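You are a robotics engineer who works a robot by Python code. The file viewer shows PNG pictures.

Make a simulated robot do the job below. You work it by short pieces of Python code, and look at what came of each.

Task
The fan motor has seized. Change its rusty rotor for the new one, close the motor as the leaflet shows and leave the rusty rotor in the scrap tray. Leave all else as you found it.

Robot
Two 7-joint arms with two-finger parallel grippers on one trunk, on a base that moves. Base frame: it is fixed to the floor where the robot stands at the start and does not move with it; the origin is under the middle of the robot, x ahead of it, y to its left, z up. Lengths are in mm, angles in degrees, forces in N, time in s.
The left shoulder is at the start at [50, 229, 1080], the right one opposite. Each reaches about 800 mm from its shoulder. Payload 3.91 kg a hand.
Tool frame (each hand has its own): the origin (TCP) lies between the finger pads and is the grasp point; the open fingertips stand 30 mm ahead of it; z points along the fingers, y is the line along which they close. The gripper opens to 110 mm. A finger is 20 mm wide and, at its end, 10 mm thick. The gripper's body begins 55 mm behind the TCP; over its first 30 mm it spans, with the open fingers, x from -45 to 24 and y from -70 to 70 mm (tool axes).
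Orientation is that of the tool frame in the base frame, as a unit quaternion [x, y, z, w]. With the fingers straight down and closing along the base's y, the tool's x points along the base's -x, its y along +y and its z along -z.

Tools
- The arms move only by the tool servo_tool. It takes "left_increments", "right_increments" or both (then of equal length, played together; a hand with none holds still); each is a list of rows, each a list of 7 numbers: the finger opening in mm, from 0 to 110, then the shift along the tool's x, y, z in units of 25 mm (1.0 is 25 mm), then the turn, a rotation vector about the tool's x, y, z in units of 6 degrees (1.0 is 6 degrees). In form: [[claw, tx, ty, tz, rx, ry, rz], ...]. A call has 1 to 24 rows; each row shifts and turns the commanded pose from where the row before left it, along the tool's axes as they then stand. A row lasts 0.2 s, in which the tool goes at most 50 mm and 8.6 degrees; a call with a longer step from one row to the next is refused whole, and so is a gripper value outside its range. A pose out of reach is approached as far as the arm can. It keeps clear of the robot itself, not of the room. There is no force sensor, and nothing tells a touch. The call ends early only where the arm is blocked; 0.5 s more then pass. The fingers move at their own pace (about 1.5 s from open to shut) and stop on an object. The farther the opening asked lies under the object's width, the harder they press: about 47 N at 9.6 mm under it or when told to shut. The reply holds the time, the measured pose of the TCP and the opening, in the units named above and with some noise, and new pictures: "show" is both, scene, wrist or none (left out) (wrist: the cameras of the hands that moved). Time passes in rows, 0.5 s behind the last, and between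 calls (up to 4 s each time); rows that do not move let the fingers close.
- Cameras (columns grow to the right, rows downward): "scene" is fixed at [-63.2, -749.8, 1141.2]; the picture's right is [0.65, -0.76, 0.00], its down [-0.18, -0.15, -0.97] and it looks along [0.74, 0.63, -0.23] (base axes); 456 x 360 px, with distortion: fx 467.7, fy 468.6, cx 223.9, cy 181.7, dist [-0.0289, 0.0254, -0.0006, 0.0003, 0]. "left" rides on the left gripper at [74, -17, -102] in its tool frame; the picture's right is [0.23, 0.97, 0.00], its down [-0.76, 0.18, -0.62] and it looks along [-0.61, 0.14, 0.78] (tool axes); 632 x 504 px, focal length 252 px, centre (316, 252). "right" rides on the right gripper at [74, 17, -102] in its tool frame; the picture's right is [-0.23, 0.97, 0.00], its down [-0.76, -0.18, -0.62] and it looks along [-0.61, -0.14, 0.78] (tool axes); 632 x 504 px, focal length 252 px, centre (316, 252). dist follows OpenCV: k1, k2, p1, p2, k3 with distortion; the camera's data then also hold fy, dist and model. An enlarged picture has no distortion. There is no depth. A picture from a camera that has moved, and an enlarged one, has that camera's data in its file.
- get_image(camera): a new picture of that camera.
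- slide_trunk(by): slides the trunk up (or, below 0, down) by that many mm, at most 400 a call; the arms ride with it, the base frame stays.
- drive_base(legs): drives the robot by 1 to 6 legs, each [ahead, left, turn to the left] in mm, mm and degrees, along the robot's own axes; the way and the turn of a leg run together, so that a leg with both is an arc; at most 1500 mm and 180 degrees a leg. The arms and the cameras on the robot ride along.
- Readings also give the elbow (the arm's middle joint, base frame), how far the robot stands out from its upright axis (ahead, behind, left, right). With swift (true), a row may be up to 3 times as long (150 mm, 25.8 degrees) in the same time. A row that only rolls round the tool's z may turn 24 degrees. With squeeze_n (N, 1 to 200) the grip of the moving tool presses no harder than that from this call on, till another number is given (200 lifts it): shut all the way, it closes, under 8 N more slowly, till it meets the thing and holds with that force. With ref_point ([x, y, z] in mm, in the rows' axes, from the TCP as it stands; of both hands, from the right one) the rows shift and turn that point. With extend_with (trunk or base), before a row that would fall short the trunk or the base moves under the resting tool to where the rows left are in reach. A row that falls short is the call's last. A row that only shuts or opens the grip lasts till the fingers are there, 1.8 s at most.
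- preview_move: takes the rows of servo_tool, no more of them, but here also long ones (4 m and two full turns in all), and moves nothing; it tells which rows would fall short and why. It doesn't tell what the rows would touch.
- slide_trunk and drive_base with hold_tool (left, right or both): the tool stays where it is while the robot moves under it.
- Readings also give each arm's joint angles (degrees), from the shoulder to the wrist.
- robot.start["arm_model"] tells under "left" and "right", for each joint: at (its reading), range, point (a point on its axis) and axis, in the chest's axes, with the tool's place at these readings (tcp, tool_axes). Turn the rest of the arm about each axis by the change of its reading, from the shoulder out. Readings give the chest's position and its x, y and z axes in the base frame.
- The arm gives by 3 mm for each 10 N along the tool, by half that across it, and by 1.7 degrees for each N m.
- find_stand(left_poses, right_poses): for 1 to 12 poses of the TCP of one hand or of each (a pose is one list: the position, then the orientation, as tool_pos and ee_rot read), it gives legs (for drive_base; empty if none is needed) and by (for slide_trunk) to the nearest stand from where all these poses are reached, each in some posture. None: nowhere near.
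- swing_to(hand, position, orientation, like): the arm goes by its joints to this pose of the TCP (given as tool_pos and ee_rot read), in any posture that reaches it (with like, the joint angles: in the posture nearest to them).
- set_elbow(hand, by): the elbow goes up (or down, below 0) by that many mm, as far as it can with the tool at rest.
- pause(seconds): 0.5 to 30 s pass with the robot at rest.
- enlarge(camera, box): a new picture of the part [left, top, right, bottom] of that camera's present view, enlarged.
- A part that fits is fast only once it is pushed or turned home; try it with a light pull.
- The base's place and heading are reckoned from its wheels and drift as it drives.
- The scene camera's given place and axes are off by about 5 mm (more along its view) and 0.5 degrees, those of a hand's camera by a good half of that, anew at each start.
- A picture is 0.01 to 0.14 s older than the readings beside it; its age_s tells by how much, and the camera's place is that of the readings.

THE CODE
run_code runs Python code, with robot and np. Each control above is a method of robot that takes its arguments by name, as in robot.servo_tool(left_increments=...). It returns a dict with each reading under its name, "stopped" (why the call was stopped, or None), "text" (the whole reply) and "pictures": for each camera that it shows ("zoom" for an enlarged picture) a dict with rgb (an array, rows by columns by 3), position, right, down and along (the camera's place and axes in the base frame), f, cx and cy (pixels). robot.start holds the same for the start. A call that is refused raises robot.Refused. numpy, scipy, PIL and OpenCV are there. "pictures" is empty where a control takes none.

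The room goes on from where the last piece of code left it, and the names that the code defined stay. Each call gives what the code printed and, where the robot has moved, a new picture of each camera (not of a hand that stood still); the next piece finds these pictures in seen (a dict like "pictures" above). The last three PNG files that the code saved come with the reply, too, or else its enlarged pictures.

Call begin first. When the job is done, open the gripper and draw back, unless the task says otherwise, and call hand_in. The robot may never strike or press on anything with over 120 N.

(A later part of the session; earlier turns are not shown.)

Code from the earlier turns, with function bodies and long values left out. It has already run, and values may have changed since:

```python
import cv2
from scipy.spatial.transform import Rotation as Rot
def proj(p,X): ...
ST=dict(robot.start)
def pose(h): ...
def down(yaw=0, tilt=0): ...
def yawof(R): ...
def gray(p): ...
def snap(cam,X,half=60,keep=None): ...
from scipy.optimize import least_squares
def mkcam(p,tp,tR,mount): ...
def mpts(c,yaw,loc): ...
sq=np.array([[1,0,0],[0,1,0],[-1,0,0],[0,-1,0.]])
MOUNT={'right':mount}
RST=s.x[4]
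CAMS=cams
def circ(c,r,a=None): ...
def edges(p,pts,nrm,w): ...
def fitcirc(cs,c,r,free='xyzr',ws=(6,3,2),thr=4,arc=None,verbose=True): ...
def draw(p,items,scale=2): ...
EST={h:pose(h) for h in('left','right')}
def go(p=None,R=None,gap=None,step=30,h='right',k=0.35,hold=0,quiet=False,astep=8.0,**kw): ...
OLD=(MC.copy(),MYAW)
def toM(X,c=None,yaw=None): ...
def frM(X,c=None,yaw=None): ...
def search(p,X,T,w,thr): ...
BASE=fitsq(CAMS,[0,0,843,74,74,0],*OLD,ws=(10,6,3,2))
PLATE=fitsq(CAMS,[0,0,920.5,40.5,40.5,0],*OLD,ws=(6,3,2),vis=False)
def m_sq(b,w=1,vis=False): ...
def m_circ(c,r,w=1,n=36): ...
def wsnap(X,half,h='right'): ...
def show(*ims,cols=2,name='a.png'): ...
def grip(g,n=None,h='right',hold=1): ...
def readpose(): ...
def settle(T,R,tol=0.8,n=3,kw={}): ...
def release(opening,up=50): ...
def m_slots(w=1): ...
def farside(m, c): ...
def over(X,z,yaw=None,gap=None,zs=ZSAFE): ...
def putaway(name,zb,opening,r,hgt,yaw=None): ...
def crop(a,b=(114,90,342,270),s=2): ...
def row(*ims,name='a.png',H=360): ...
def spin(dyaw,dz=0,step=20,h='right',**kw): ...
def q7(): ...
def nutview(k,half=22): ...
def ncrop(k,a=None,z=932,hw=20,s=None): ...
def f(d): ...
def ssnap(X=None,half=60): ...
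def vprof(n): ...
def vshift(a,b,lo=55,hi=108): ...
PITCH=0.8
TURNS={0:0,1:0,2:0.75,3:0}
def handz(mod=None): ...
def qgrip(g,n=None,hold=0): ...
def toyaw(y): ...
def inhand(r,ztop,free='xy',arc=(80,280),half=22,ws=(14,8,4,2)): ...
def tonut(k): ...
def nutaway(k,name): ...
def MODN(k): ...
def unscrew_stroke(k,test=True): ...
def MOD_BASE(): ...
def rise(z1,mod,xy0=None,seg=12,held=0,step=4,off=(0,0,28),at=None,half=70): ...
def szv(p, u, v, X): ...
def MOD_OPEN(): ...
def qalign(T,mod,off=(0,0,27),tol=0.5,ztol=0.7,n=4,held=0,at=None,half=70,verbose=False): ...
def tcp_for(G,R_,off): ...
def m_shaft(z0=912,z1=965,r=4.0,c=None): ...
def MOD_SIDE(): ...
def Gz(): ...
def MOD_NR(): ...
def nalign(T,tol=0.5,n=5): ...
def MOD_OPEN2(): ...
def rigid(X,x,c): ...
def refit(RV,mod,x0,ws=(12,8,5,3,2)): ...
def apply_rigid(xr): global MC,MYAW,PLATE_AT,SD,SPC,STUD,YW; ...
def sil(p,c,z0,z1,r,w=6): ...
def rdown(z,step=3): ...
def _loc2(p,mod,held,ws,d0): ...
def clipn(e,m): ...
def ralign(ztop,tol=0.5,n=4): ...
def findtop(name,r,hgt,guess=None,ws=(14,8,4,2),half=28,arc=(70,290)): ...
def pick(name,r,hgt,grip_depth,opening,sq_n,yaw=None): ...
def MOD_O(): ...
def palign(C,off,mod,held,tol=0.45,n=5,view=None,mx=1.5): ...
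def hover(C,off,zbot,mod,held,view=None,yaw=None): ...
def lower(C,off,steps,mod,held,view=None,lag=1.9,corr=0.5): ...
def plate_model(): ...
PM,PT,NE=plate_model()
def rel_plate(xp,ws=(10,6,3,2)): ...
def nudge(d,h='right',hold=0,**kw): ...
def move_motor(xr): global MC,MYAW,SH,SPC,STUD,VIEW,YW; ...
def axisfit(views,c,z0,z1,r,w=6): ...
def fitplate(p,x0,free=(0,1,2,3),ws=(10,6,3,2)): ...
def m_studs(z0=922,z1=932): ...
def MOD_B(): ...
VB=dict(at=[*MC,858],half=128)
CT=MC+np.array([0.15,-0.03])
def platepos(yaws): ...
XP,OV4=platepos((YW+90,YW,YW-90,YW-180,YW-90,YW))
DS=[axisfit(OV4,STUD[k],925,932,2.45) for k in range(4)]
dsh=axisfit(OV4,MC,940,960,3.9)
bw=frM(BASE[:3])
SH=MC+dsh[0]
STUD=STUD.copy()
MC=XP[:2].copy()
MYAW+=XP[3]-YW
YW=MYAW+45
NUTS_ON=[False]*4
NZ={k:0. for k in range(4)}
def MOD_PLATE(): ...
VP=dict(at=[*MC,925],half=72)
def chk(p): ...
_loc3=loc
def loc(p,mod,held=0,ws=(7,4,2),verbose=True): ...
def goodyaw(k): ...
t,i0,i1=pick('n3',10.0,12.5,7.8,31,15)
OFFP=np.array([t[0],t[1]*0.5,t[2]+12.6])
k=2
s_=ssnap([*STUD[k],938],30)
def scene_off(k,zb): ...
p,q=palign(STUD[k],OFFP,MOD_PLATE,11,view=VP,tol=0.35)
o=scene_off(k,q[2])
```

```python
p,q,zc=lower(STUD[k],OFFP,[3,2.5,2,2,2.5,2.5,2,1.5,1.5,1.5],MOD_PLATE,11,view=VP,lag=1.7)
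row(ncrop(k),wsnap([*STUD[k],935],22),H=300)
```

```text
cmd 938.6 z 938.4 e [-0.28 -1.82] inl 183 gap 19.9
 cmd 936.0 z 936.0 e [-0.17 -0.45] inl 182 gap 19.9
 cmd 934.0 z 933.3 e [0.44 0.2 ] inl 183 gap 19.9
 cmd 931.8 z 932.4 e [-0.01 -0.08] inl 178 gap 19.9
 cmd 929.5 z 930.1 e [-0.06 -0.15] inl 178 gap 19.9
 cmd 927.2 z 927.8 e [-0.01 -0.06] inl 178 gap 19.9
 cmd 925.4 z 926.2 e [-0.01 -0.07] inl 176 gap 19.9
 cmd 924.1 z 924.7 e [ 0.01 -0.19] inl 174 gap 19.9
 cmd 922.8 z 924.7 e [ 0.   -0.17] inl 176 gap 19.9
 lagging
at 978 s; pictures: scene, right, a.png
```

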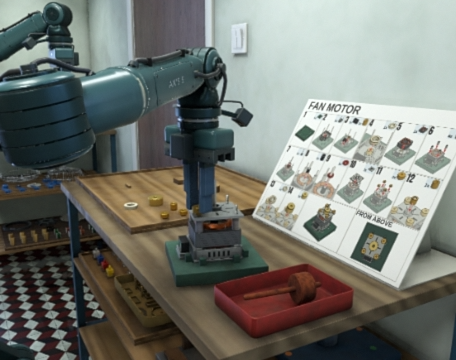

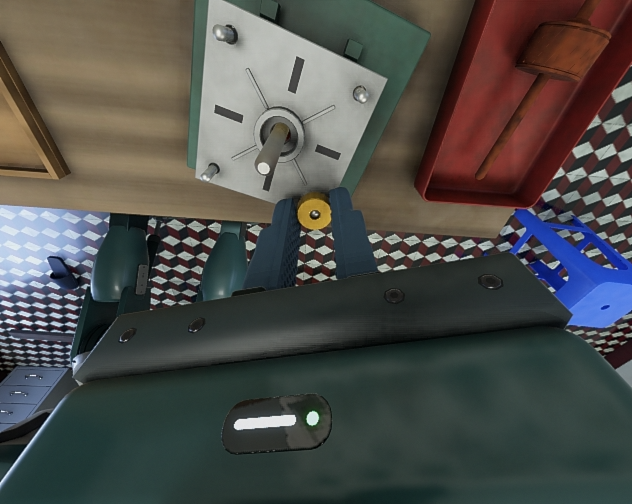

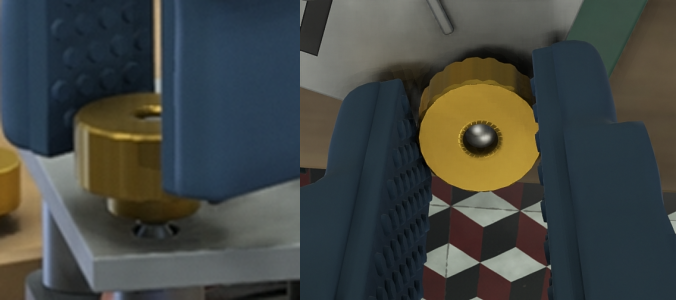

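```python
def nutz(k):
    """height of the nut's top over its seated height, from the scene camera (profile against the front edge)"""
    p=loc(wsnap(VP['at'],VP['half']),MOD_PLATE(),11,verbose=False); return p
SREF=ssnap([*MC,850],90)
def basemove():
    s_=ssnap([*MC,850],90); out=[]
    for sl in (np.s_[150:290,10:120],np.s_[130:290,330:450]):
        out.append(np.round(cv2.phaseCorrelate(gray(SREF)[sl].copy(),gray(s_)[sl].copy())[0],2).tolist())
    return out
z0=nutz(k)['tp'][2]
ang=160-q7(); spin(-ang,dz=-PITCH*ang/360,step=15); TURNS[k]=ang/360
p=nutz(k); z1=p['tp'][2]; print('dz',z1-z0,'yawlag',(yawof(pose('right')[1])-yawof(EST['right'][1])+180)%360-180,basemove())
n1=ncrop(k)
nudge([0,0,4.2],step=2); z2=nutz(k)['tp'][2]; print('pull',z2-z1)
n2=ncrop(k)
nudge([0,0,-2.2],step=2.2)
row(n1,n2,SREF,H=300)
```

```text
dz -1.5539172953964453 yawlag -0.27015967031783816 [[-0.02, -0.08], [0.15, 0.02]]
pull 0.024981523535643646
at 984 s; pictures: scene, right, a.png
```

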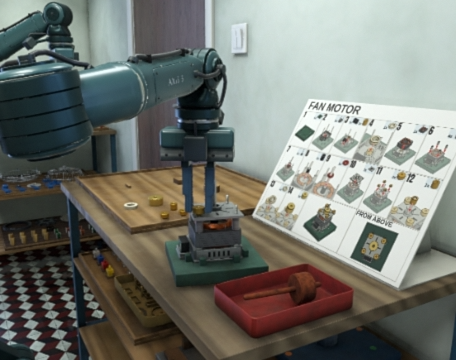

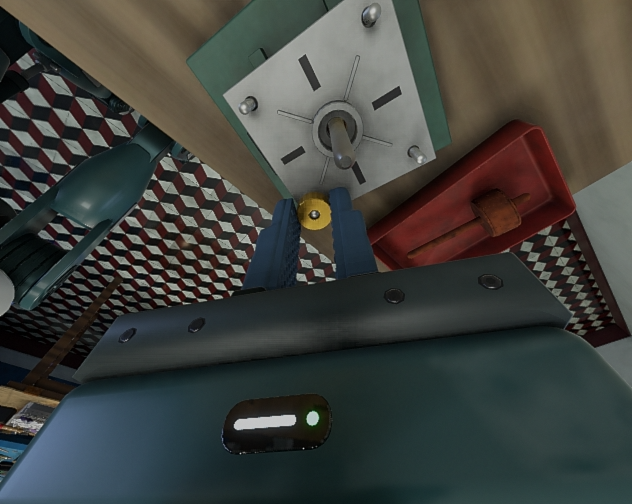

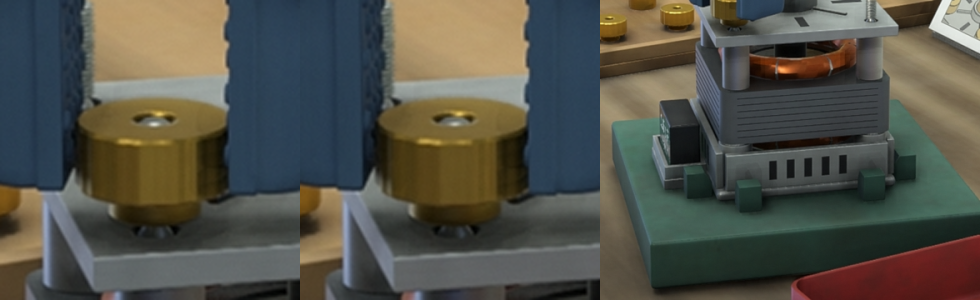

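```python
def yawlag():
    tp,tR=readpose(); return (yawof(tR)-yawof(EST['right'][1])+180)%360-180
def nuth(k,guess):
    s_=ssnap([*STUD[k],932],30)
    d=STUD[k]-s_['position'][:2]; a0=np.arctan2(-d[1],-d[0]); a=a0+np.radians(np.linspace(-25,25,15))
    out=[]
    for z in (933.5+guess,925.0+guess):
        X=circ([*STUD[k],z],10.0,a); q=proj(s_,X); q2=proj(s_,X+[0,0,1]); sc=np.linalg.norm(q2-q,axis=1); nn=(q2-q)/sc[:,None]
        t,g=edges(s_,q,nn,5); out.append(guess+np.median(t/sc))
    return np.array(out),ncrop(k,s_)
def nalign2(k):
    for i in range(4):
        p=loc(wsnap(VP['at'],VP['half']),MODN(k)(),verbose=False)
        e=np.array([*STUD[k],928.5+NZ[k]])-(p['tp']+p['tR'].apply([0,0,27])); EST['right']=(p['tp'],EST['right'][1])
        if (np.linalg.norm(e[:2])<0.5 and abs(e[2])<0.8) or i==3: break
        nudge([*clipn(e[:2]*0.7,2),np.clip(e[2]*0.8,-3,3)])
    return e
def screw_stroke(k,sq_n=15,ang=None,chunk=80,pitch=PITCH):
    qgrip(28)
    spin(q7()+160,step=23)
    e=nalign2(k)
    g=qgrip(0,sq_n,hold=3)
    ang=160-q7() if ang is None else ang
    n=int(np.ceil(ang/chunk-0.1)); lags=[yawlag()]; gaps=[g]; bm=None
    for i in range(n):
        r=spin(-ang/n,dz=-pitch*ang/n/360,step=14); lags.append(yawlag()); gaps.append(ST['right_finger_gap']); TURNS[k]+=ang/n/360
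        bm=basemove()
        if r.get('stopped') or np.abs(bm).max()>1.2 or lags[-1]-lags[0]>2: print('stop'); break
    h,pic=nuth(k,max(NZ[k]-0.7,0))
    print('nut',k,'turns %.2f'%TURNS[k],'e',e,'lags',np.round(lags,2),'gaps',gaps,'base',bm,'h',h)
    return h,pic
h,pic=nuth(2,2.8); print(h); NZ[2]=2.8; pics=[pic]
for i in range(2):
    h,pic=screw_stroke(2); NZ[2]-=0.71; pics.append(pic)
row(*pics,H=280)
```

```text
[2.59 2.87]
nut 2 turns 1.78 e [-0.42  0.16 -0.12] lags [-0.17 -0.17 -0.   -0.2  -0.25] gaps [19.7, 19.7, 19.7, 19.7, 19.7] base [[-0.02, -0.05], [0.1, 0.01]] h [1.89 2.17]
nut 2 turns 2.67 e [-0.26  0.36  0.08] lags [-0.11 -0.13 -0.47 -0.38 -0.38] gaps [20.2, 20.2, 20.2, 20.2, 20.2] base [[-0.04, 0.04], [0.17, -0.02]] h [1.05 1.39]
at 1012 s; pictures: scene, a.png
```

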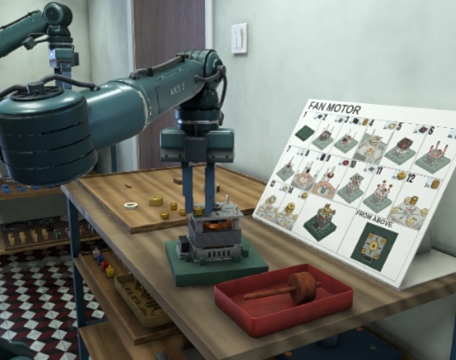

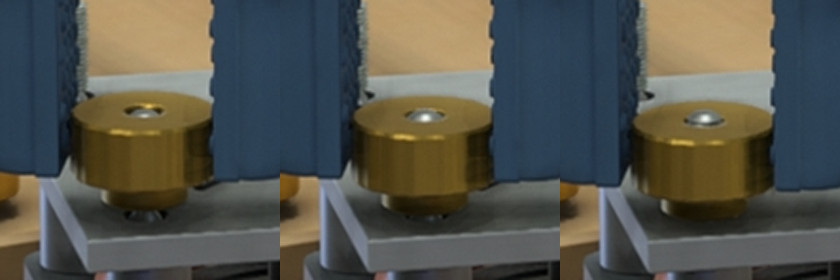

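```python
NZ[2]=1.2; pics=[]
for i in range(2):
    h,pic=screw_stroke(2,chunk=80 if i==0 else 40,pitch=PITCH if i==0 else 0.4); NZ[2]=max(0,NZ[2]-0.71); pics.append(pic)
row(*pics,wsnap([*STUD[2],933],22),H=280)
```

```text
nut 2 turns 3.55 e [-0.3   0.02  0.01] lags [-0.17 -0.2  -0.4  -0.18 -0.53] gaps [20.1, 20.1, 19.8, 19.8, 19.8] base [[-0.0, -0.1], [0.08, -0.02]] h [0.43 0.71]
nut 2 turns 4.44 e [ 0.41  0.15 -0.23] lags [-0.22 -0.35 -0.23 -0.35 -0.32 -0.39 -0.22 -0.16 -0.08] gaps [20.1, 20.1, 20.1, 20.2, 20.2, 19.7, 19.7, 20.2, 20.1] base [[0.02, -0.06], [0.03, 0.03]] h [-0.07  0.28]
at 1039 s; pictures: scene, a.png
```

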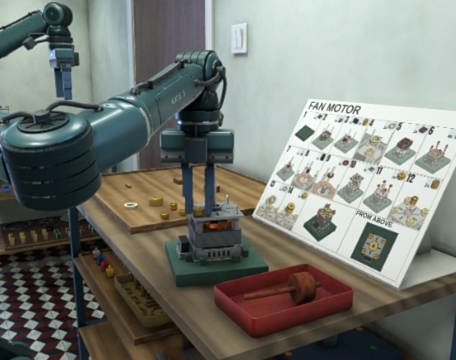

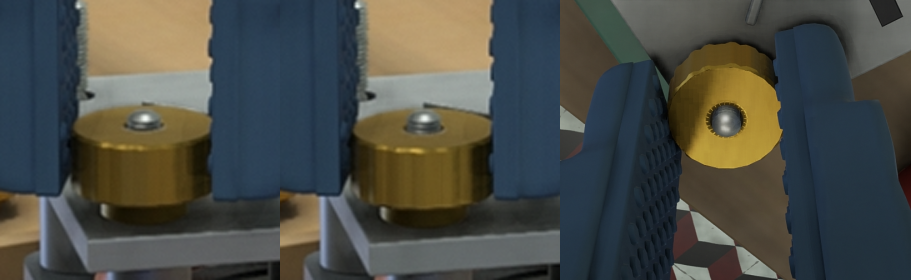

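```python
NZ[2]=0; NUTS_ON[2]=True
def offnut():
    qgrip(30,hold=1); nudge([0,0,15],step=5); nudge([0,0,45],step=15); toyaw(YW)
def startnut(name,k):
    t,i0,i1=pick(name,10.0,12.5,7.8,31,15)
    assert abs(ST['right_finger_gap']-19.9)<0.8 and abs(t[0])<1.5
    off=np.array([t[0],t[1]*0.5,t[2]+12.6])
    yw=goodyaw(k)
    over(STUD[k],1012,yaw=YW,zs=1040); toyaw(min(yw,172))
    p,q=palign(STUD[k],off,MOD_PLATE,11,tol=1.0,n=3,view=VP,mx=4)
    nudge([0,0,940-q[2]],step=8)
    p,q=palign(STUD[k],off,MOD_PLATE,11,view=VP,tol=0.4)
    o=scene_off(k,q[2]); print('scene',o[:3])
    p,q,zc=lower(STUD[k],off,[2.5,2,2,2,2.5,2.5,2,1.5,1.5,1.5],MOD_PLATE,11,view=VP,lag=1.7)
    return off,q,zc,[i1,crop(o[4]),ncrop(k)]
offnut(); print(ST['right_elbow'])
k=0
off,q,zc,pics=startnut('n2',k)
row(*pics,H=280)
```

```text
[183.3, -325.0, 1101.6]
found [-0.23 -0.18]
 e [-1.08 -1.3  -1.42]
 e [ 0.18 -0.19  0.08]
gap 20.4 pos [606.2 -16.7 862.8]
top at tool z 21.91
in hand top [-0.23 -0.18 21.91] r 10.00
 z 978.3 e [-0.72 -0.1 ] inl 211 231
 z 939.4 e [-0.77  0.58] inl 186 199
 z 939.5 e [-0.03 -0.11] inl 192 200
scene (np.float64(0.3678466421923027), np.float64(5.414331153042824), np.float64(2.239829026402824))
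 cmd 937.0 z 936.9 e [-0.19 -0.14] inl 184 gap 20.4
 cmd 934.9 z 936.2 e [-0.13 -0.28] inl 185 gap 20.4
 cmd 933.3 z 934.1 e [ 0.02 -0.32] inl 189 gap 20.4
 cmd 931.6 z 931.8 e [-0.17 -0.75] inl 178 gap 20.4
 cmd 929.1 z 929.4 e [-0.15 -0.5 ] inl 180 gap 20.4
 cmd 926.7 z 925.7 e [-0.09 -0.48] inl 178 gap 20.3
 cmd 924.4 z 925.1 e [ 0.13 -0.71] inl 177 gap 20.3
 cmd 923.1 z 925.0 e [ 0.1  -0.71] inl 175 gap 20.3
 lagging
at 1069 s; pictures: scene, right, a.png
```

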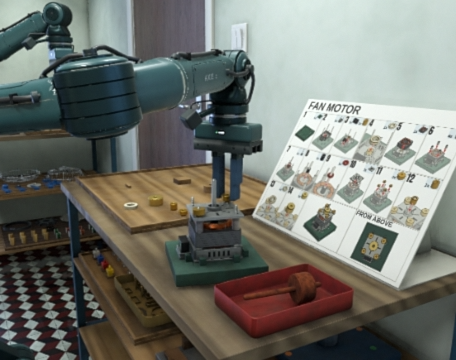

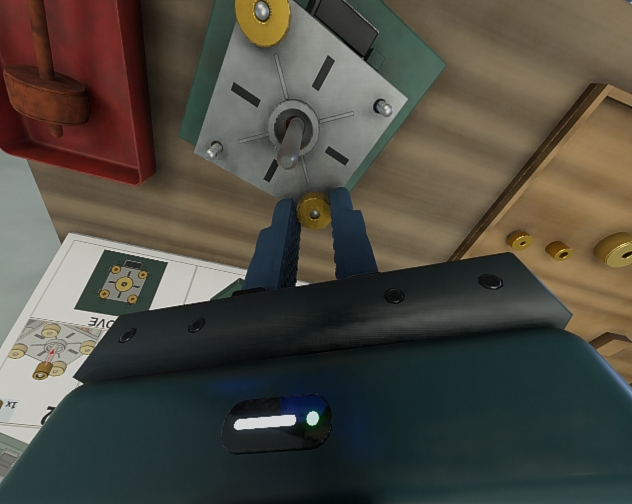

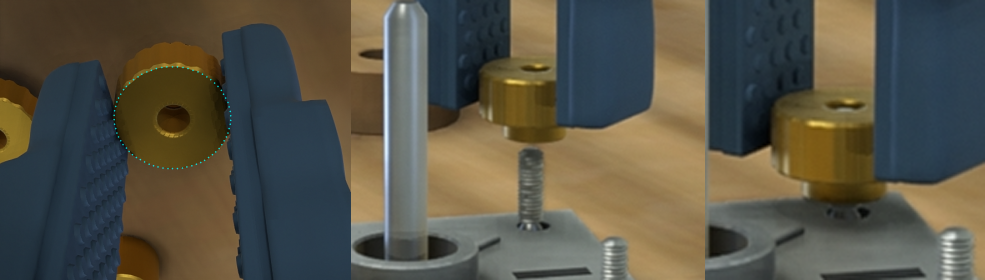

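```python
def catch(k):
    d=q7()+160
    if d>15:
        nudge([0,0,2.5]); spin(d,step=18); nudge([0,0,-2.5])
    ang=160-q7(); spin(-ang,dz=-PITCH*ang/360,step=15); TURNS[k]=ang/360
    h1,n1=nuth(k,2.9); z1=readpose()[0][2]
    nudge([0,0,4.2],step=2); h2,n2=nuth(k,2.9); z2=readpose()[0][2]
    nudge([0,0,-2.4],step=2.4)
    print('h',h1,'pulled',h2,'hand',z2-z1,basemove())
    assert abs((h2-h1).mean())<0.4 and z2-z1<1.8,'thread not caught'
    NZ[k]=float(np.clip(h1.mean(),2,3.6)); return h1.mean(),n1
def rundown(k,h,nmax=6):
    pics=[]
    for i in range(nmax):
        hh,pic=screw_stroke(k,chunk=107 if NZ[k]>1.2 else 64,pitch=PITCH if NZ[k]>0.7 else 0.4); pics.append(pic)
        d=h-hh.mean(); h=hh.mean(); NZ[k]=max(0,NZ[k]-0.71)
        if d<0.5 and h<0.9: break
    return pics
h,n1=catch(k)
pics=rundown(k,h)
row(n1,*pics,H=230)
```

```text
h [2.38 2.67] pulled [2.82 2.67] hand 0.05893583189447327 [[-0.12, 0.38], [0.15, 0.43]]
nut 0 turns 1.77 e [0.4  0.01 0.77] lags [ 0.08 -0.09 -0.08  0.01] gaps [20.0, 20.3, 20.3, 20.3] base [[-0.12, 0.32], [0.19, 0.42]] h [1.75 1.98]
nut 0 turns 2.66 e [-1.6  -0.01 -0.9 ] lags [ 0.21 -0.31 -0.08 -0.14] gaps [19.9, 19.9, 19.9, 19.8] base [[-0.03, -0.07], [0.11, 0.04]] h [1.26 1.42]
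nut 0 turns 3.55 e [0.42 0.08 0.35] lags [ 0.19 -0.05 -0.01  0.12  0.02 -0.13] gaps [20.2, 20.2, 20.2, 20.2, 20.2, 20.2] base [[0.02, -0.08], [0.11, 0.01]] h [0.48 0.78]
nut 0 turns 4.44 e [ 0.37 -0.02 -0.03] lags [0.32 0.04 0.26 0.16 0.13 0.29] gaps [20.4, 19.5, 19.5, 19.6, 19.6, 19.6] base [[0.03, -0.13], [0.06, 0.05]] h [0.15 0.38]
at 1130 s; pictures: scene, right, a.png
```

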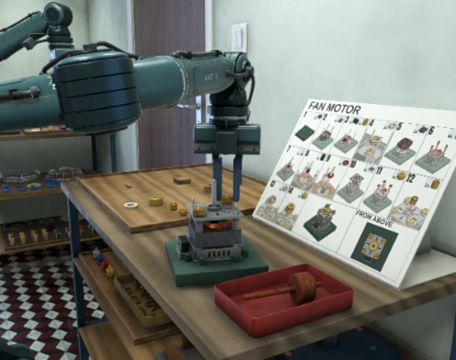

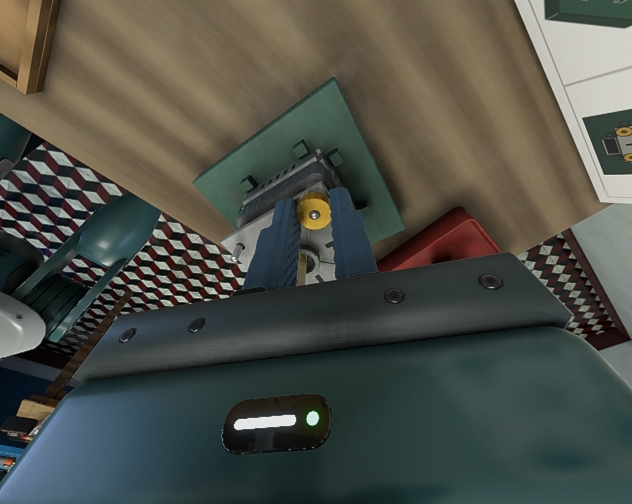

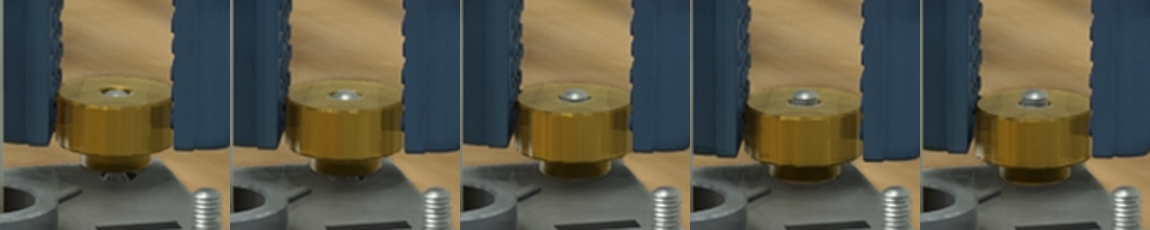

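```python
NZ[0]=0.1; NUTS_ON[0]=True
offnut()
k=1
off,q,zc,pics=startnut('n1',k)
row(*pics,H=260)
```

```text
found [-1.23  1.08]
 e [ 0.99  0.26 -2.08]
 e [ 0.32 -0.09  0.25]
gap 19.9 pos [648.9 -32.  863. ]
top at tool z 21.62
in hand top [ 0.48  0.01 21.63] r 10.00
 z 976.6 e [-0.93 -0.32] inl 216 243
 z 940.7 e [ 0.03 -0.47] inl 192 228
 z 940.9 e [ 0.02 -0.5 ] inl 198 231
 z 939.9 e [-0.04 -0.38] inl 184 218
scene (np.float64(0.1810640610641161), np.float64(5.927923698441129), np.float64(2.277689195803991))
 cmd 937.4 z 938.6 e [ 0.   -0.37] inl 188 gap 19.9
 cmd 935.8 z 935.5 e [-0.08 -0.4 ] inl 180 gap 19.9
 cmd 933.7 z 932.9 e [-0.23 -0.39] inl 180 gap 19.9
 cmd 931.5 z 931.9 e [-0.41  0.21] inl 182 gap 19.9
 cmd 929.1 z 928.5 e [-0.42  0.08] inl 180 gap 19.9
 cmd 926.4 z 926.4 e [0.41 0.09] inl 182 gap 19.9
 cmd 924.4 z 925.1 e [ 0.25 -0.2 ] inl 174 gap 19.9
 cmd 923.1 z 925.1 e [ 0.24 -0.2 ] inl 171 gap 19.9
 lagging
at 1160 s; pictures: scene, right, a.png
```

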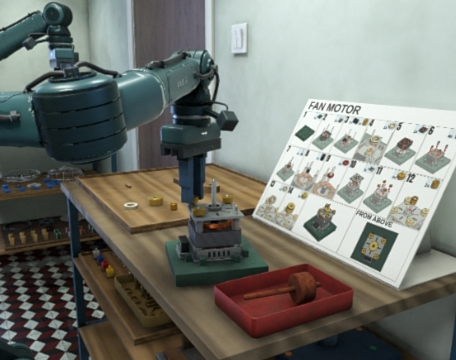

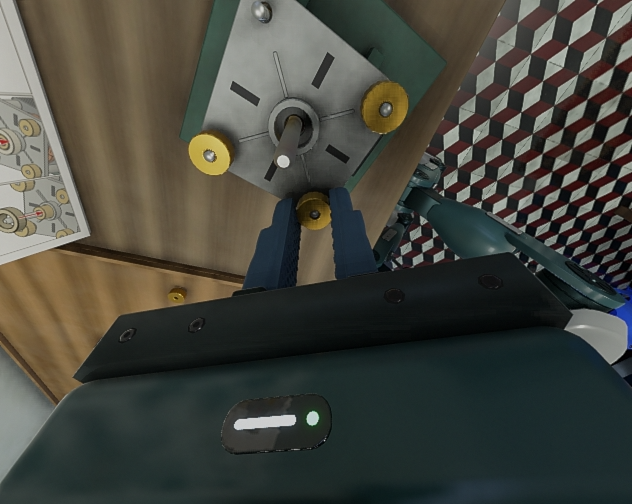

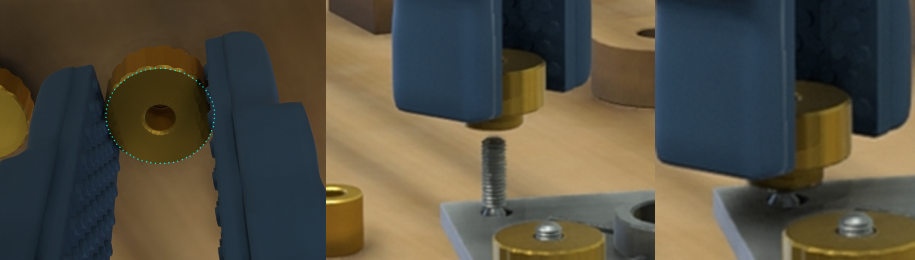

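```python
h,n1=catch(k)
pics=rundown(k,h)
row(n1,*pics,H=220)
```

```text
h [3.2  2.97] pulled [3.12 3.42] hand 0.20213074361640793 [[-0.02, -0.4], [0.16, 0.1]]
nut 1 turns 1.78 e [-0.33  0.47 -0.24] lags [ 0.13 -0.11  0.1  -0.  ] gaps [20.3, 20.3, 19.8, 19.8] base [[0.01, -0.03], [0.03, -0.05]] h [2.53 2.31]
nut 1 turns 2.66 e [-0.28  0.05  0.09] lags [0.1  0.05 0.17 0.12] gaps [20.3, 20.3, 20.3, 20.3] base [[-0.02, -0.05], [-0.02, 0.0]] h [1.75 1.6 ]
nut 1 turns 3.55 e [ 0.13 -0.37 -0.12] lags [ 0.23 -0.14  0.13  0.  ] gaps [20.3, 20.3, 19.9, 19.9] base [[0.02, -0.11], [0.03, -0.06]] h [1.11 0.96]
nut 1 turns 4.44 e [ 0.05 -0.55 -0.79] lags [ 0.08 -0.13 -0.21  0.01  0.04  0.35] gaps [20.0, 20.0, 20.0, 20.3, 19.9, 19.9] base [[-0.14, -0.01], [-0.14, 0.0]] h [0.55 0.33]
nut 1 turns 5.33 e [-0.64  0.13 -0.12] lags [ 0.24  0.11  0.27 -0.01 -0.05  0.05] gaps [20.1, 20.3, 20.1, 20.0, 20.0, 20.1] base [[-0.36, -0.08], [-0.24, 0.04]] h [-0.07  0.37]
at 1235 s; pictures: scene, right, a.png
```

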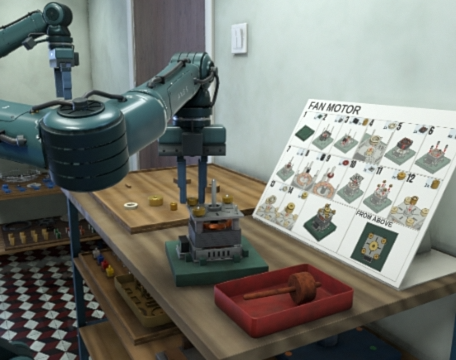

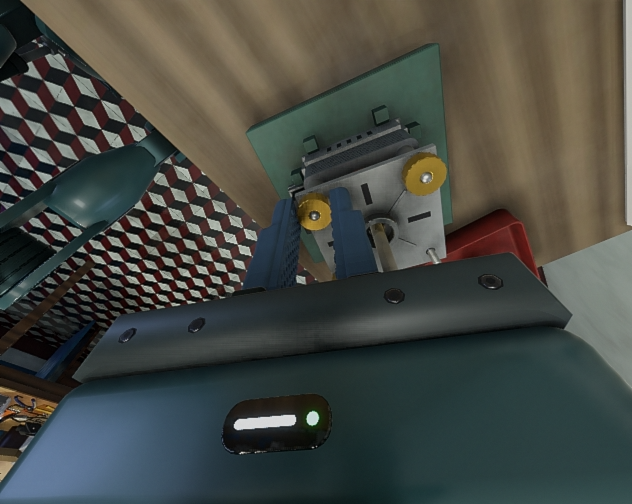

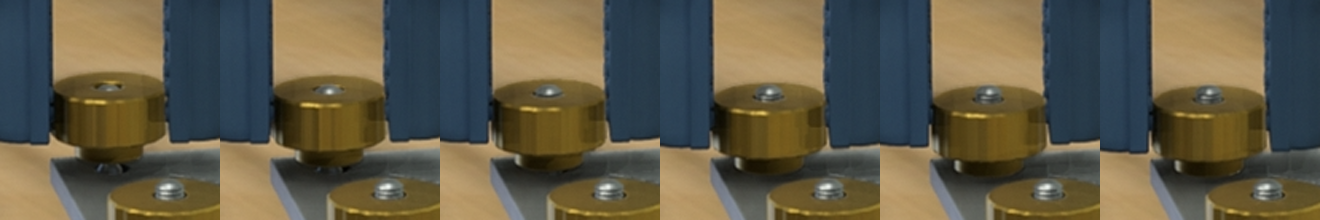

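```python
NZ[1]=0; NUTS_ON[1]=True
print(ST['right_elbow'],ST['right_joint angles'])
offnut()
k=3
off,q,zc,pics=startnut('n0',k)
row(*pics,H=260)
```

```text
[221.6, -318.9, 1065.5] [77.0, 55.5, -65.0, 103.5, 86.4, -105.6, 160.3]
found [-1.54  0.51]
 e [-0.34  0.12 -2.68]
 e [-0.59  0.01 -0.52]
 e [ 0.37 -0.88 -0.16]
 e [-0.47  0.24  0.05]
gap 19.8 pos [692.4 -49.7 863.1]
top at tool z 22.09
in hand top [ 0.2  -0.05 22.09] r 10.00
 z 978.1 e [-0.31 -1.01] inl 214 252
 z 978.0 e [-0.71 -1.09] inl 214 255
 z 977.8 e [ 0.06 -0.32] inl 212 252
 z 939.3 e [0.38 0.59] inl 181 219
 z 939.3 e [-0.29 -0.07] inl 186 222
scene (np.float64(0.5087546382830512), np.float64(6.509277975495279), np.float64(2.3158717580737807))
 cmd 936.8 z 936.8 e [0.19 0.39] inl 181 gap 19.8
 cmd 934.8 z 935.1 e [-0.35 -0.47] inl 182 gap 19.8
 cmd 932.9 z 933.4 e [ 0.19 -0.18] inl 185 gap 19.8
 cmd 931.0 z 931.7 e [-0.03 -0.17] inl 183 gap 19.8
 cmd 928.7 z 929.2 e [-0.07 -0.2 ] inl 178 gap 19.8
 cmd 926.4 z 926.1 e [-0.22 -0.46] inl 175 gap 19.8
 cmd 924.3 z 925.0 e [-0.   -0.74] inl 173 gap 19.8
 cmd 923.0 z 925.0 e [ 0.02 -0.71] inl 173 gap 19.8
 lagging
at 1267 s; pictures: scene, right, a.png
```

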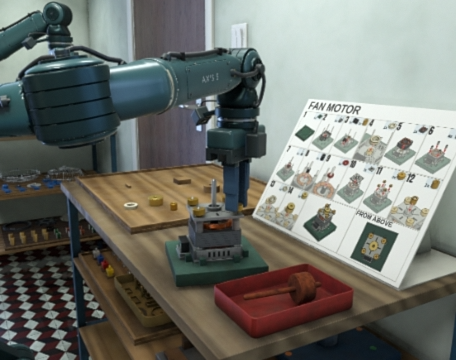

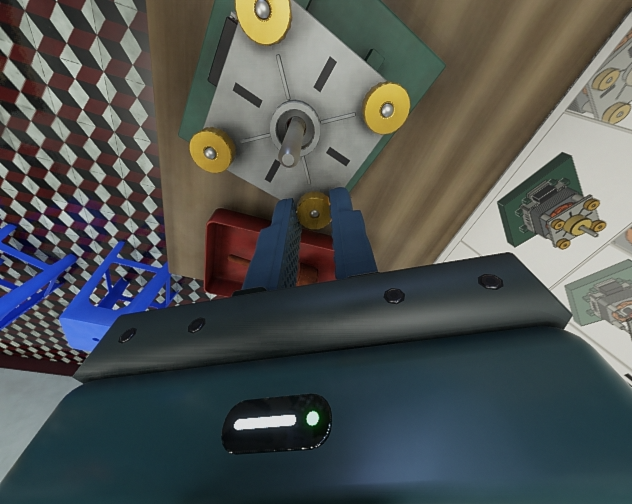

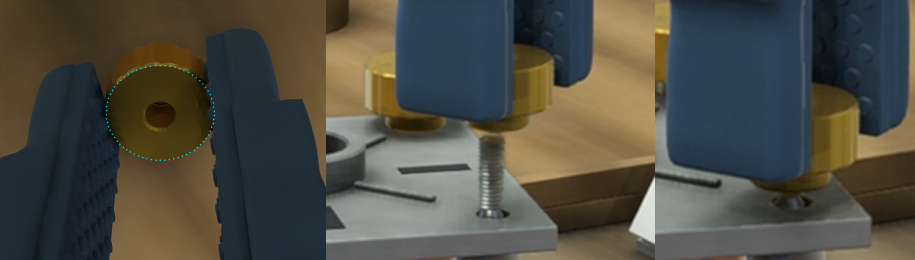

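```python
h,n1=catch(k)
pics=rundown(k,h)
row(n1,*pics,H=220)
```

```text
h [2.34 2.69] pulled [2.34 2.69] hand 0.8522591052928874 [[0.09, 0.46], [0.5, 0.43]]
nut 3 turns 1.77 e [-0.58 -0.59  0.14] lags [-0.06  0.17  0.   -0.23] gaps [20.3, 20.3, 20.3, 20.3] base [[0.23, 0.44], [0.57, 0.49]] h [1.61 1.89]
nut 3 turns 2.66 e [-0.19 -0.2  -0.21] lags [ 0.06  0.07 -0.3   0.04] gaps [20.0, 19.8, 19.8, 19.8] base [[0.3, 0.45], [0.52, 0.47]] h [0.9  1.11]
nut 3 turns 3.55 e [ 0.05 -0.28  0.66] lags [ 0.1  -0.06 -0.05 -0.12 -0.18 -0.02] gaps [19.9, 19.9, 19.9, 19.9, 19.9, 19.9] base [[0.34, 0.46], [0.53, 0.48]] h [0.19 0.4 ]
nut 3 turns 4.44 e [-0.22 -0.19  0.18] lags [ 0.03 -0.13 -0.31  0.1   0.23 -0.26] gaps [20.4, 20.4, 19.9, 19.9, 20.0, 20.0] base [[0.28, 0.46], [0.57, 0.51]] h [-0.21  0.  ]
at 1328 s; pictures: scene, right, a.png
```

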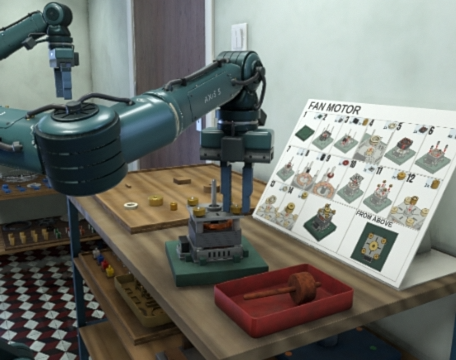

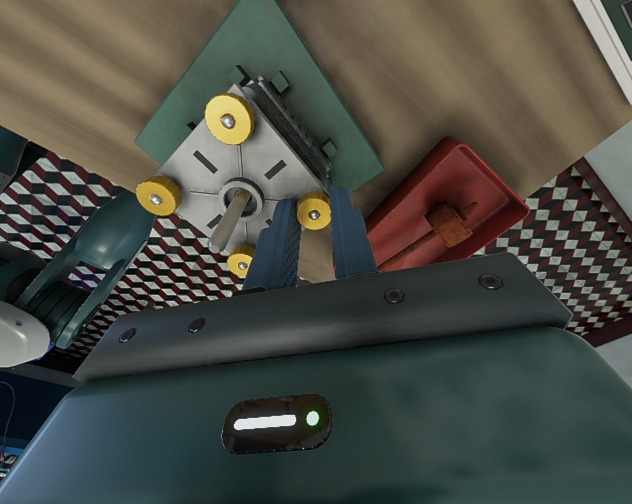

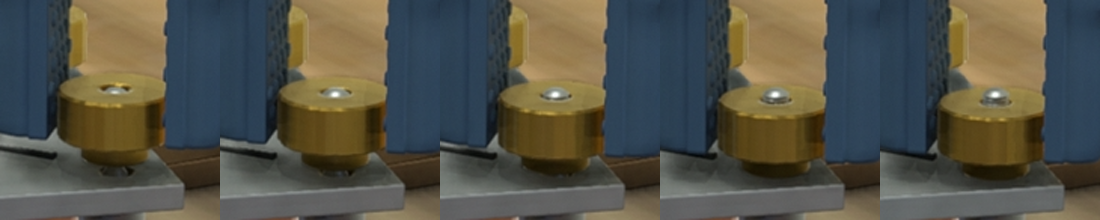

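```python
NZ[3]=0; NUTS_ON[3]=True
def knurl(k,N=None):
    w=wsnap([*STUD[k],933.5],22)
    rr=fitcirc([w],[*STUD[k],933.5],10.0,free='xy',ws=(14,8,4),arc=(60,300),verbose=False)
    a0=np.arctan2(*(w['position'][:2]-rr[:2])[::-1])
    out=[]
    a=a0+np.radians(np.r_[np.linspace(125,235,111)])
    X=circ(rr[:3],10.0,a); q=proj(w,X); q2=proj(w,circ(rr[:3],11.0,a)); sc=np.linalg.norm(q2-q,axis=1); nn=(q2-q)/sc[:,None]
    t,g=edges(w,q,nn,6); r_=t/sc; r_=r_-np.polyval(np.polyfit(a-a.mean(),r_,3),a-a.mean()); r_=np.clip(r_,-.4,.4)
    Ns=range(12,36) if N is None else [N]
    c=[(r_*np.exp(-1j*n*a)).mean() for n in Ns]; i=int(np.argmax(np.abs(c)))
    return Ns[i],-np.degrees(np.angle(c[i]))/Ns[i],abs(c[i]),w
def tighten(k,sq_n=35,steps=12,N=None):
    g=qgrip(0,sq_n,hold=3)
    N,ph,am,w=knurl(k,N); per=360/N; tot=0; log=[]
    for i in range(steps):
        r=spin(-6,step=6); _,p2,am,w=knurl(k,N); d=(p2-ph+per/2+2)%per-per/2-2; ph=p2; tot+=d; log.append((round(d,1),round(yawlag(),1)))
        bm=basemove()
        if r.get('stopped') or np.abs(bm).max()>2: print('stop'); break
    print('nut',k,'N',N,'amp %.2f'%am,'nut turned %.1f'%tot,[(float(a),float(b)) for a,b in log],bm,nuth(k,0)[0])
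    return w
qgrip(28); toyaw(goodyaw(3)+45); print(nalign2(3))
w=tighten(3); row(w,ncrop(3),H=300)
```

```text
[ 0.03 -0.1  -0.3 ]
nut 3 N 17 amp 0.06 nut turned -60.9 [(-5.4, 0.3), (-5.9, 0.4), (-6.7, 0.5), (-8.2, 0.5), (-4.0, 0.4), (-3.8, 0.6), (-6.4, 0.5), (-6.3, 0.6), (-6.3, 0.6), (-6.2, 0.4), (-1.2, 0.5), (-0.4, 0.3)] [[-0.07, 0.47], [0.37, 0.52]] [-0.42 -0.14]
at 1339 s; pictures: scene, right, a.png
```

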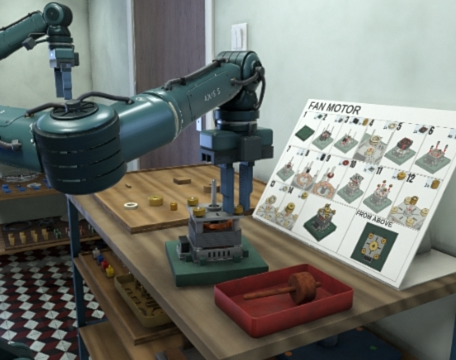

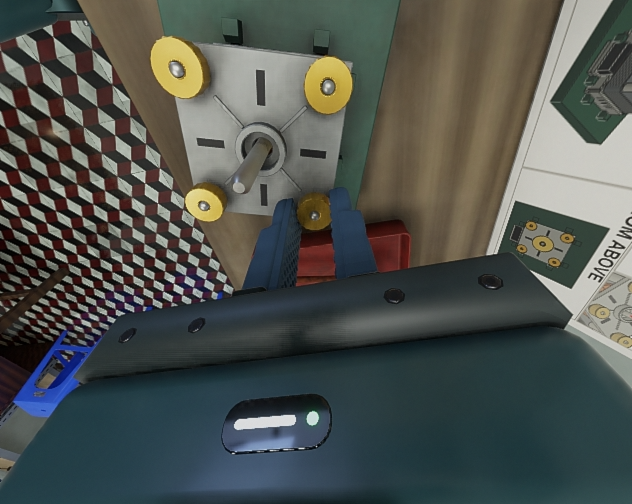

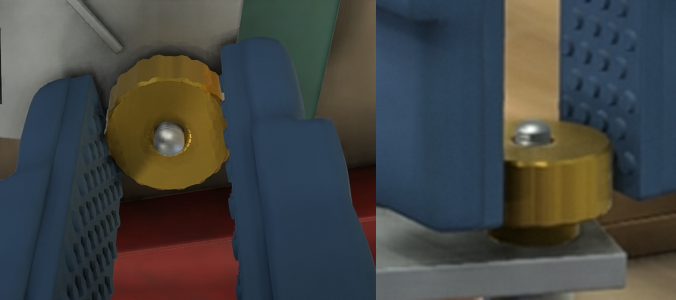

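```python
def tighten(k,sq_n=47,maxsteps=22,N=17):
    g=qgrip(0,sq_n,hold=3)
    _,ph,am,w=knurl(k,N); per=360/N; tot=0; log=[]
    for i in range(maxsteps):
        if q7()>160: print('wrist end'); break
        r=spin(-6,step=6); _,p2,am,w=knurl(k,N); d=(p2-ph+per/2+2)%per-per/2-2; ph=p2; tot+=d; log.append(round(float(d),1))
        if i%2:
            bm=basemove()
            if np.abs(bm).max()>2.5: print('base moves'); break
        if r.get('stopped'): break
        if len(log)>=5 and abs(sum(log[-5:]))<6: break
    print('nut',k,'amp %.2f'%am,'turned %.1f'%tot,log,'lag %.2f'%yawlag(),bm,nuth(k,0)[0])
    return w
def tonut2(k,dy=60):
    qgrip(30,hold=1); nudge([0,0,15],step=5); nudge([0,0,45],step=15)
    go([*STUD[k],1015],None,quiet=True,step=20); toyaw(min(goodyaw(k)+dy,172))
    p,q=palign(STUD[k],np.array([0,0,27.]),MOD_PLATE,0,tol=1.0,n=3,view=VP,mx=4)
    nudge([0,0,945-q[2]],step=10)
    p,q=palign(STUD[k],np.array([0,0,27.]),MOD_PLATE,0,tol=1.0,n=3,view=VP,mx=3)
    nudge([0,0,928.5-q[2]],step=6); print(nalign2(k))
qgrip(28); toyaw(goodyaw(3)+60); print(nalign2(3))
w3=tighten(3)
tonut2(1); w1=tighten(1)
row(w3,w1,H=260)
```

```text
[ 0.07  0.3  -0.34]
nut 3 amp 0.01 turned -63.7 [-2.1, 2.6, -5.8, -6.0, -6.1, -6.7, -8.8, -4.6, -3.9, -6.2, -5.2, -5.6, 2.6, 6.9, -5.4, -6.6, -2.8] lag 0.54 [[-0.39, -0.02], [-0.67, 0.53]] [-0.56 -0.28]
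 z 987.0 e [0.79 0.66] inl 172 280
 z 987.3 e [ 0.3  -0.14] inl 169 287
Traceback (most recent call last):
  File "code116", line 19, in tonut2
    p,q=palign(STUD[k],np.array([0,0,27.]),MOD_PLATE,0,tol=1.0,n=3,view=VP,mx=3)
        ~~~~~~^^^^^^^^^^^^^^^^^^^^^^^^^^^^^^^^^^^^^^^^^^^^^^^^^^^^^^^^^^^^^^^^^^
  File "code85", line 6, in palign
    p=loc(wsnap(view['at'],view['half']),mod(),held,verbose=False); EST['right']=(p['tp'],EST['right'][1])
  File "code103", line 11, in loc
    def loc(p,mod,held=0,ws=(7,4,2),verbose=True): return chk(_loc3(p,mod,held,ws,verbose))
                                                          ~~~^^^^^^^^^^^^^^^^^^^^^^^^^^^^^^
  File "code103", line 8, in chk
    assert p['inl']>=30 and p['inl']>0.55*p['n'] and np.abs(p['x'][:3]).max()<3,'poor fit %s %s %s'%(p['inl'],p['n'],p['x'])
           ^^^^^^^^^^^^^^^^^^^^^^^^^^^^^^^^^^^^^^^^^^^^^^^^^^^^^^^^^^^^^^^^^^^^
AssertionError: poor fit 142 260 [ 0.72 -0.19  0.03  0.02 -0.02  0.23]
at 1359 s; pictures: scene, right, 3298_zoom.png, 3301_zoom.png, 3304_zoom.png
```

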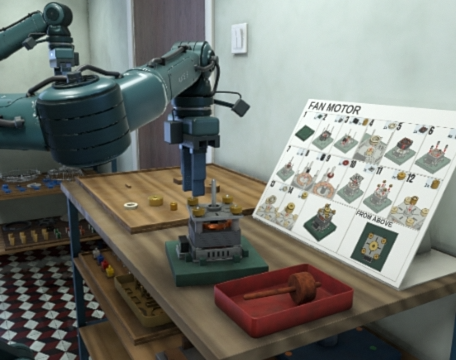

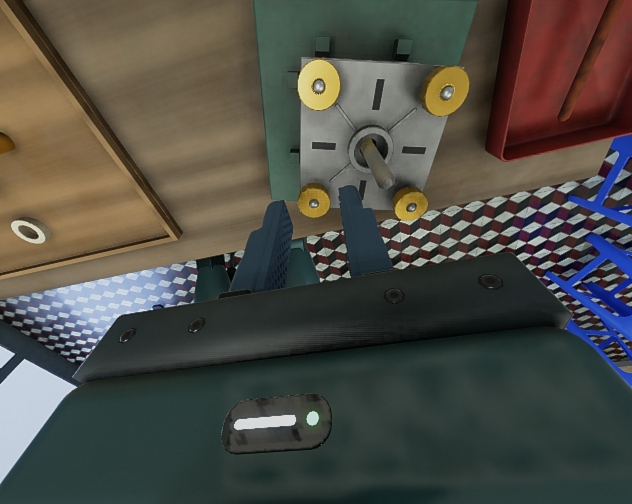

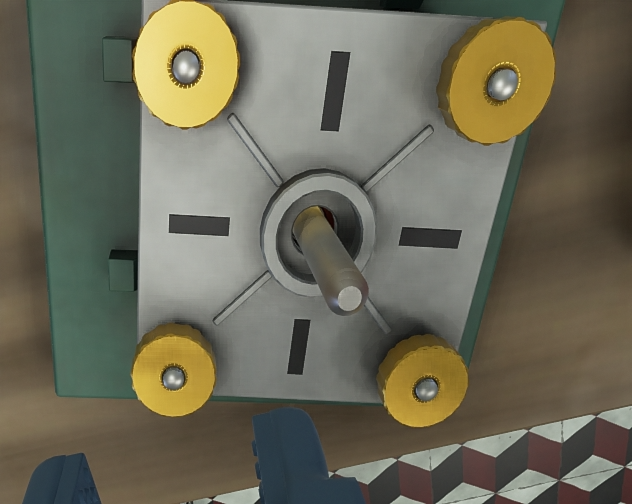

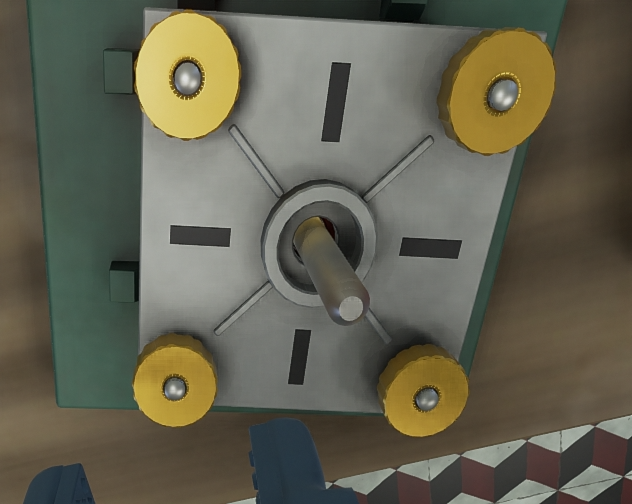

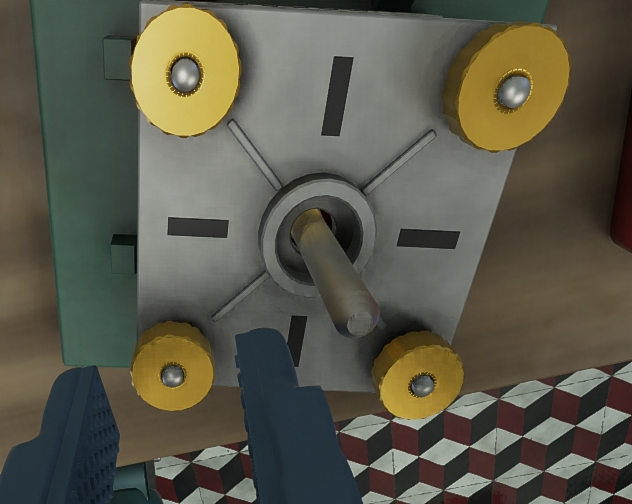

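```python
nudge([0,0,1015-EST['right'][0][2]],step=15); go([*MC,1015],None,gap=110,quiet=True); toyaw(YW+90)
def survey(yaws,z=1015):
    V_=[]
    for yw in yaws:
        toyaw(yw); go([*MC,z],down(yw),hold=2,quiet=True); V_.append(wsnap([*MC,928],72))
    return V_
SV=survey((YW+90,YW+30,YW-30,YW-90,YW-150))
XP=np.array([fitplate(q,[*MC,920.5,YW,0,0],free=(0,1,3),ws=(8,5,3,2))[0] for q in SV]).mean(0); print(XP[:2]-MC,XP[3]-YW)
xb=refit(SV,MOD_BASE(),[0,0,0],ws=(6,4,2))
def nutreport(views,cen,yaw):
    cams=[]
    for q in views:
        x,_=fitplate_q(q,[*cen,920.5,yaw,0,0])
        # put the camera into the plate's frame
        Rz=Rot.from_euler('z',yaw-x[3],degrees=True); c=dict(q)
        c['position']=Rz.apply(q['position']-x[:3])+[*cen,920.5]
        for a in('right','down','along'): c[a]=Rz.apply(q[a])
        cams.append(c)
    out=[fitcirc(cams,[*s_,933.5],10.0,free='xyz',ws=(6,3,2),arc=(90,270),verbose=False) for s_ in mpts([*cen,0],yaw-45,sq*RST)[:,:2]]
    return np.array(out),cams
import io,contextlib
def fitplate_q(q,x0):
    with contextlib.redirect_stdout(io.StringIO()):
        x=np.array(x0,float); free=[0,1,2,3]
        def Rm(x): return Rot.from_euler('z',x[3],degrees=True)
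        for w in (8,5,3,2):
            X=Rm(x).apply(PM)+x[:3]; T=Rm(x).apply(PT); qq,n,ok=search(q,X,T,w,2.5)
            out=X-x[:3]; nrm=np.cross(T,[0,0,1]); nrm*=np.sign((nrm*out).sum(1))[:,None]
            near=((q['position']-X)*nrm).sum(1)>2; near[NE:]=False; ok&=~near
            ok[:NE]&=np.abs(PM[:NE]).min(1)[:]<-1 if False else (np.abs(PM[:NE,:2]).min(1)<18)
            def f(y):
                z=x.copy(); z[free]=y; return np.r_[((proj(q,(Rm(z).apply(PM)+z[:3])[ok])-qq[ok])*n[ok]).sum(1),(y-np.array(x0)[free])*0.1]
            s=least_squares(f,x[free],loss='cauchy',f_scale=max(0.7,w/4)); x[free]=s.x
    return x,None
old,_=nutreport(CAMS[:8],OLD[0],OLD[1]+45); print('start heights',old[:,2])
new,cams_=nutreport(SV,XP[:2],XP[3]); print('now',new[:,2],new[:,:2]-STUD)
show(draw(cams_[1],list(new),1))
```

```text
plate [ 497.75 -257.45  920.5    52.17    0.      0.  ] inl 116 127
plate [ 497.09 -257.29  920.5    52.11    0.      0.  ] inl 118 126
plate [ 498.4  -256.35  920.5    52.05    0.      0.  ] inl 106 109
plate [ 498.04 -256.68  920.5    52.12    0.      0.  ] inl 113 120
plate [ 497.39 -256.58  920.5    52.05    0.      0.  ] inl 119 125
[-1.02 -0.73] -0.9711650277471762
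[-0.63 -0.11  0.02] 168 0.8035714285714286
start heights [933.58 933.6  933.6  933.58]
now [933.66 933.59 933.63 933.41] [[-1.02 -0.75]
 [-0.48 -0.01]
 [-1.14  0.49]
 [-1.7  -0.2 ]]
at 1370 s; pictures: scene, right, a.png
```

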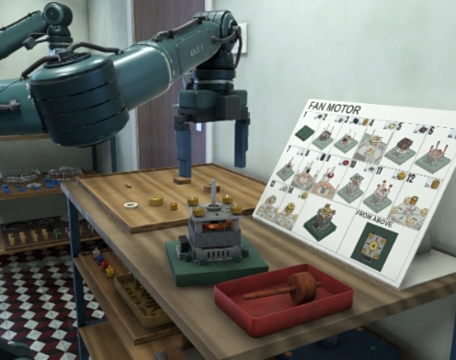

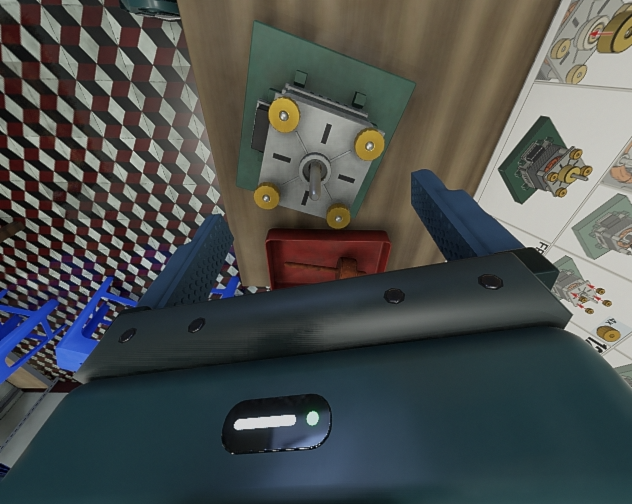

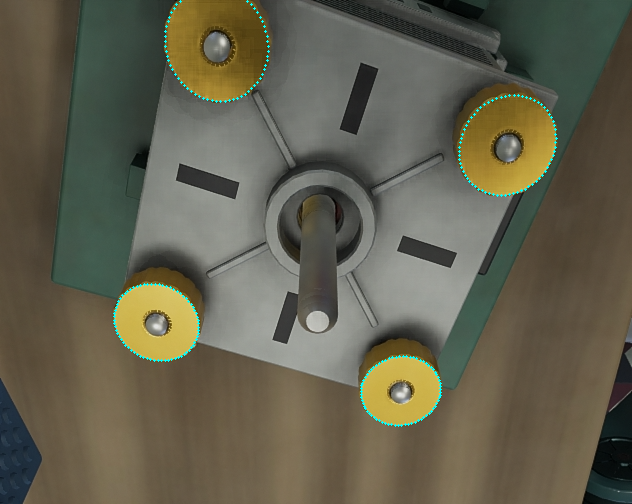

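```python
def remodel(XP,xb,new):
    global MC,MYAW,YW,STUD,VP,VB,SH
    bw=rigid(frM(BASE[:3]),xb,MC); byaw=YW+BASE[5]+xb[2]
    MC=XP[:2].copy(); YW=XP[3]; MYAW=YW-45; BASE[:3]=toM(bw); BASE[5]=byaw-YW
    STUD=new[:,:2].copy(); VP=dict(at=[*MC,925],half=72); VB=dict(at=[*MC,858],half=128)
remodel(XP,xb,new)
def MOD_PLATE():
    return [farside(m_sq(PLATE),MC),m_slots()]+[farside(m_circ([*q,933.55+NZ[k]],10.0),q) for k,q in enumerate(STUD) if NUTS_ON[k]]
def snug(k,sq_n=35,ang=84):
    qgrip(0,sq_n,hold=3); lags=[yawlag()]
    for i in range(int(ang/21)):
        r=spin(-21,step=7); lags.append(yawlag()); bm=basemove()
        if r.get('stopped') or np.abs(bm).max()>3: print('stop'); break
    print('nut',k,'lags',np.round(lags,2),bm,nuth(k,0)[0])
grip(30,hold=0)
for k in (1,2,0):
    if k==1:
        go([*STUD[k],1015],None,quiet=True,step=20); toyaw(min(goodyaw(k)+45,172))
        p,q=palign(STUD[k],np.array([0,0,27.]),MOD_PLATE,0,tol=1.0,n=3,view=VP,mx=4); nudge([0,0,945-q[2]],step=10)
        p,q=palign(STUD[k],np.array([0,0,27.]),MOD_PLATE,0,tol=1.0,n=3,view=VP,mx=3); nudge([0,0,928.5-q[2]],step=6); print(nalign2(k))
    else: tonut2(k,45)
    snug(k)
qgrip(30,hold=1); nudge([0,0,15],step=5); nudge([0,0,45],step=15); go([*MC,1015],None,gap=110,quiet=True)
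SV=survey((YW-150,YW-90,YW-30,YW+30,YW+90))
XP=np.array([fitplate(q,[*MC,920.5,YW,0,0],free=(0,1,3),ws=(8,5,3,2))[0] for q in SV]).mean(0); print(XP[:2]-MC,XP[3]-YW)
new,cams_=nutreport(SV,XP[:2],XP[3]); print('now',new[:,2])
dsh=axisfit(cams_,XP[:2],940,960,3.9); print('shaft',dsh, axisfit(cams_,XP[:2],928,938,3.9))
show(draw(cams_[2],list(new),1))
```

```text
gap 30.9 pos [ 499.1 -257.3 1013.9]
 z 988.3 e [ 0.47 -0.72] inl 227 243
 z 945.1 e [0.3  1.52] inl 212 230
 z 945.1 e [-0.14  0.18] inl 219 231
[ 0.07 -0.27  0.07]
nut 1 lags [-0.3   0.22  0.1   0.07  0.03] [[0.13, -0.39], [-0.6, -1.67]] [0.   0.37]
 z 989.2 e [-0.75 -0.57] inl 229 237
 z 945.6 e [ 0.39 -0.73] inl 226 237
[-0.42  0.02  0.64]
nut 2 lags [-0.02  0.08 -0.2   0.22  0.38] [[0.17, -0.37], [-0.58, -1.7]] [ 0.07 -0.62]
 z 988.2 e [-0.1   0.35] inl 215 243
 z 944.5 e [0.62 0.39] inl 199 230
[0.04 0.16 0.16]
nut 0 lags [0.2  0.31 0.35 0.28 0.31] [[0.06, -0.37], [-0.29, -0.92]] [ 0.07 -1.36]
plate [ 497.97 -256.29  920.5    51.91    0.      0.  ] inl 118 122
plate [ 498.45 -256.88  920.5    51.84    0.      0.  ] inl 117 120
plate [ 498.11 -256.86  920.5    51.92    0.      0.  ] inl 105 108
plate [ 497.65 -256.54  920.5    51.95    0.      0.  ] inl 117 128
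plate [ 497.37 -256.62  920.5    51.91    0.      0.  ] inl 124 128
[0.17 0.23] -0.19083435996248
now [933.58 933.56 933.48 933.46]
shaft (array([0.53, 0.49]), 5, np.float64(0.024770606341019064)) (array([0.54, 0.48]), 5, np.float64(0.013402659164583984))
at 1426 s; pictures: scene, right, a.png
```

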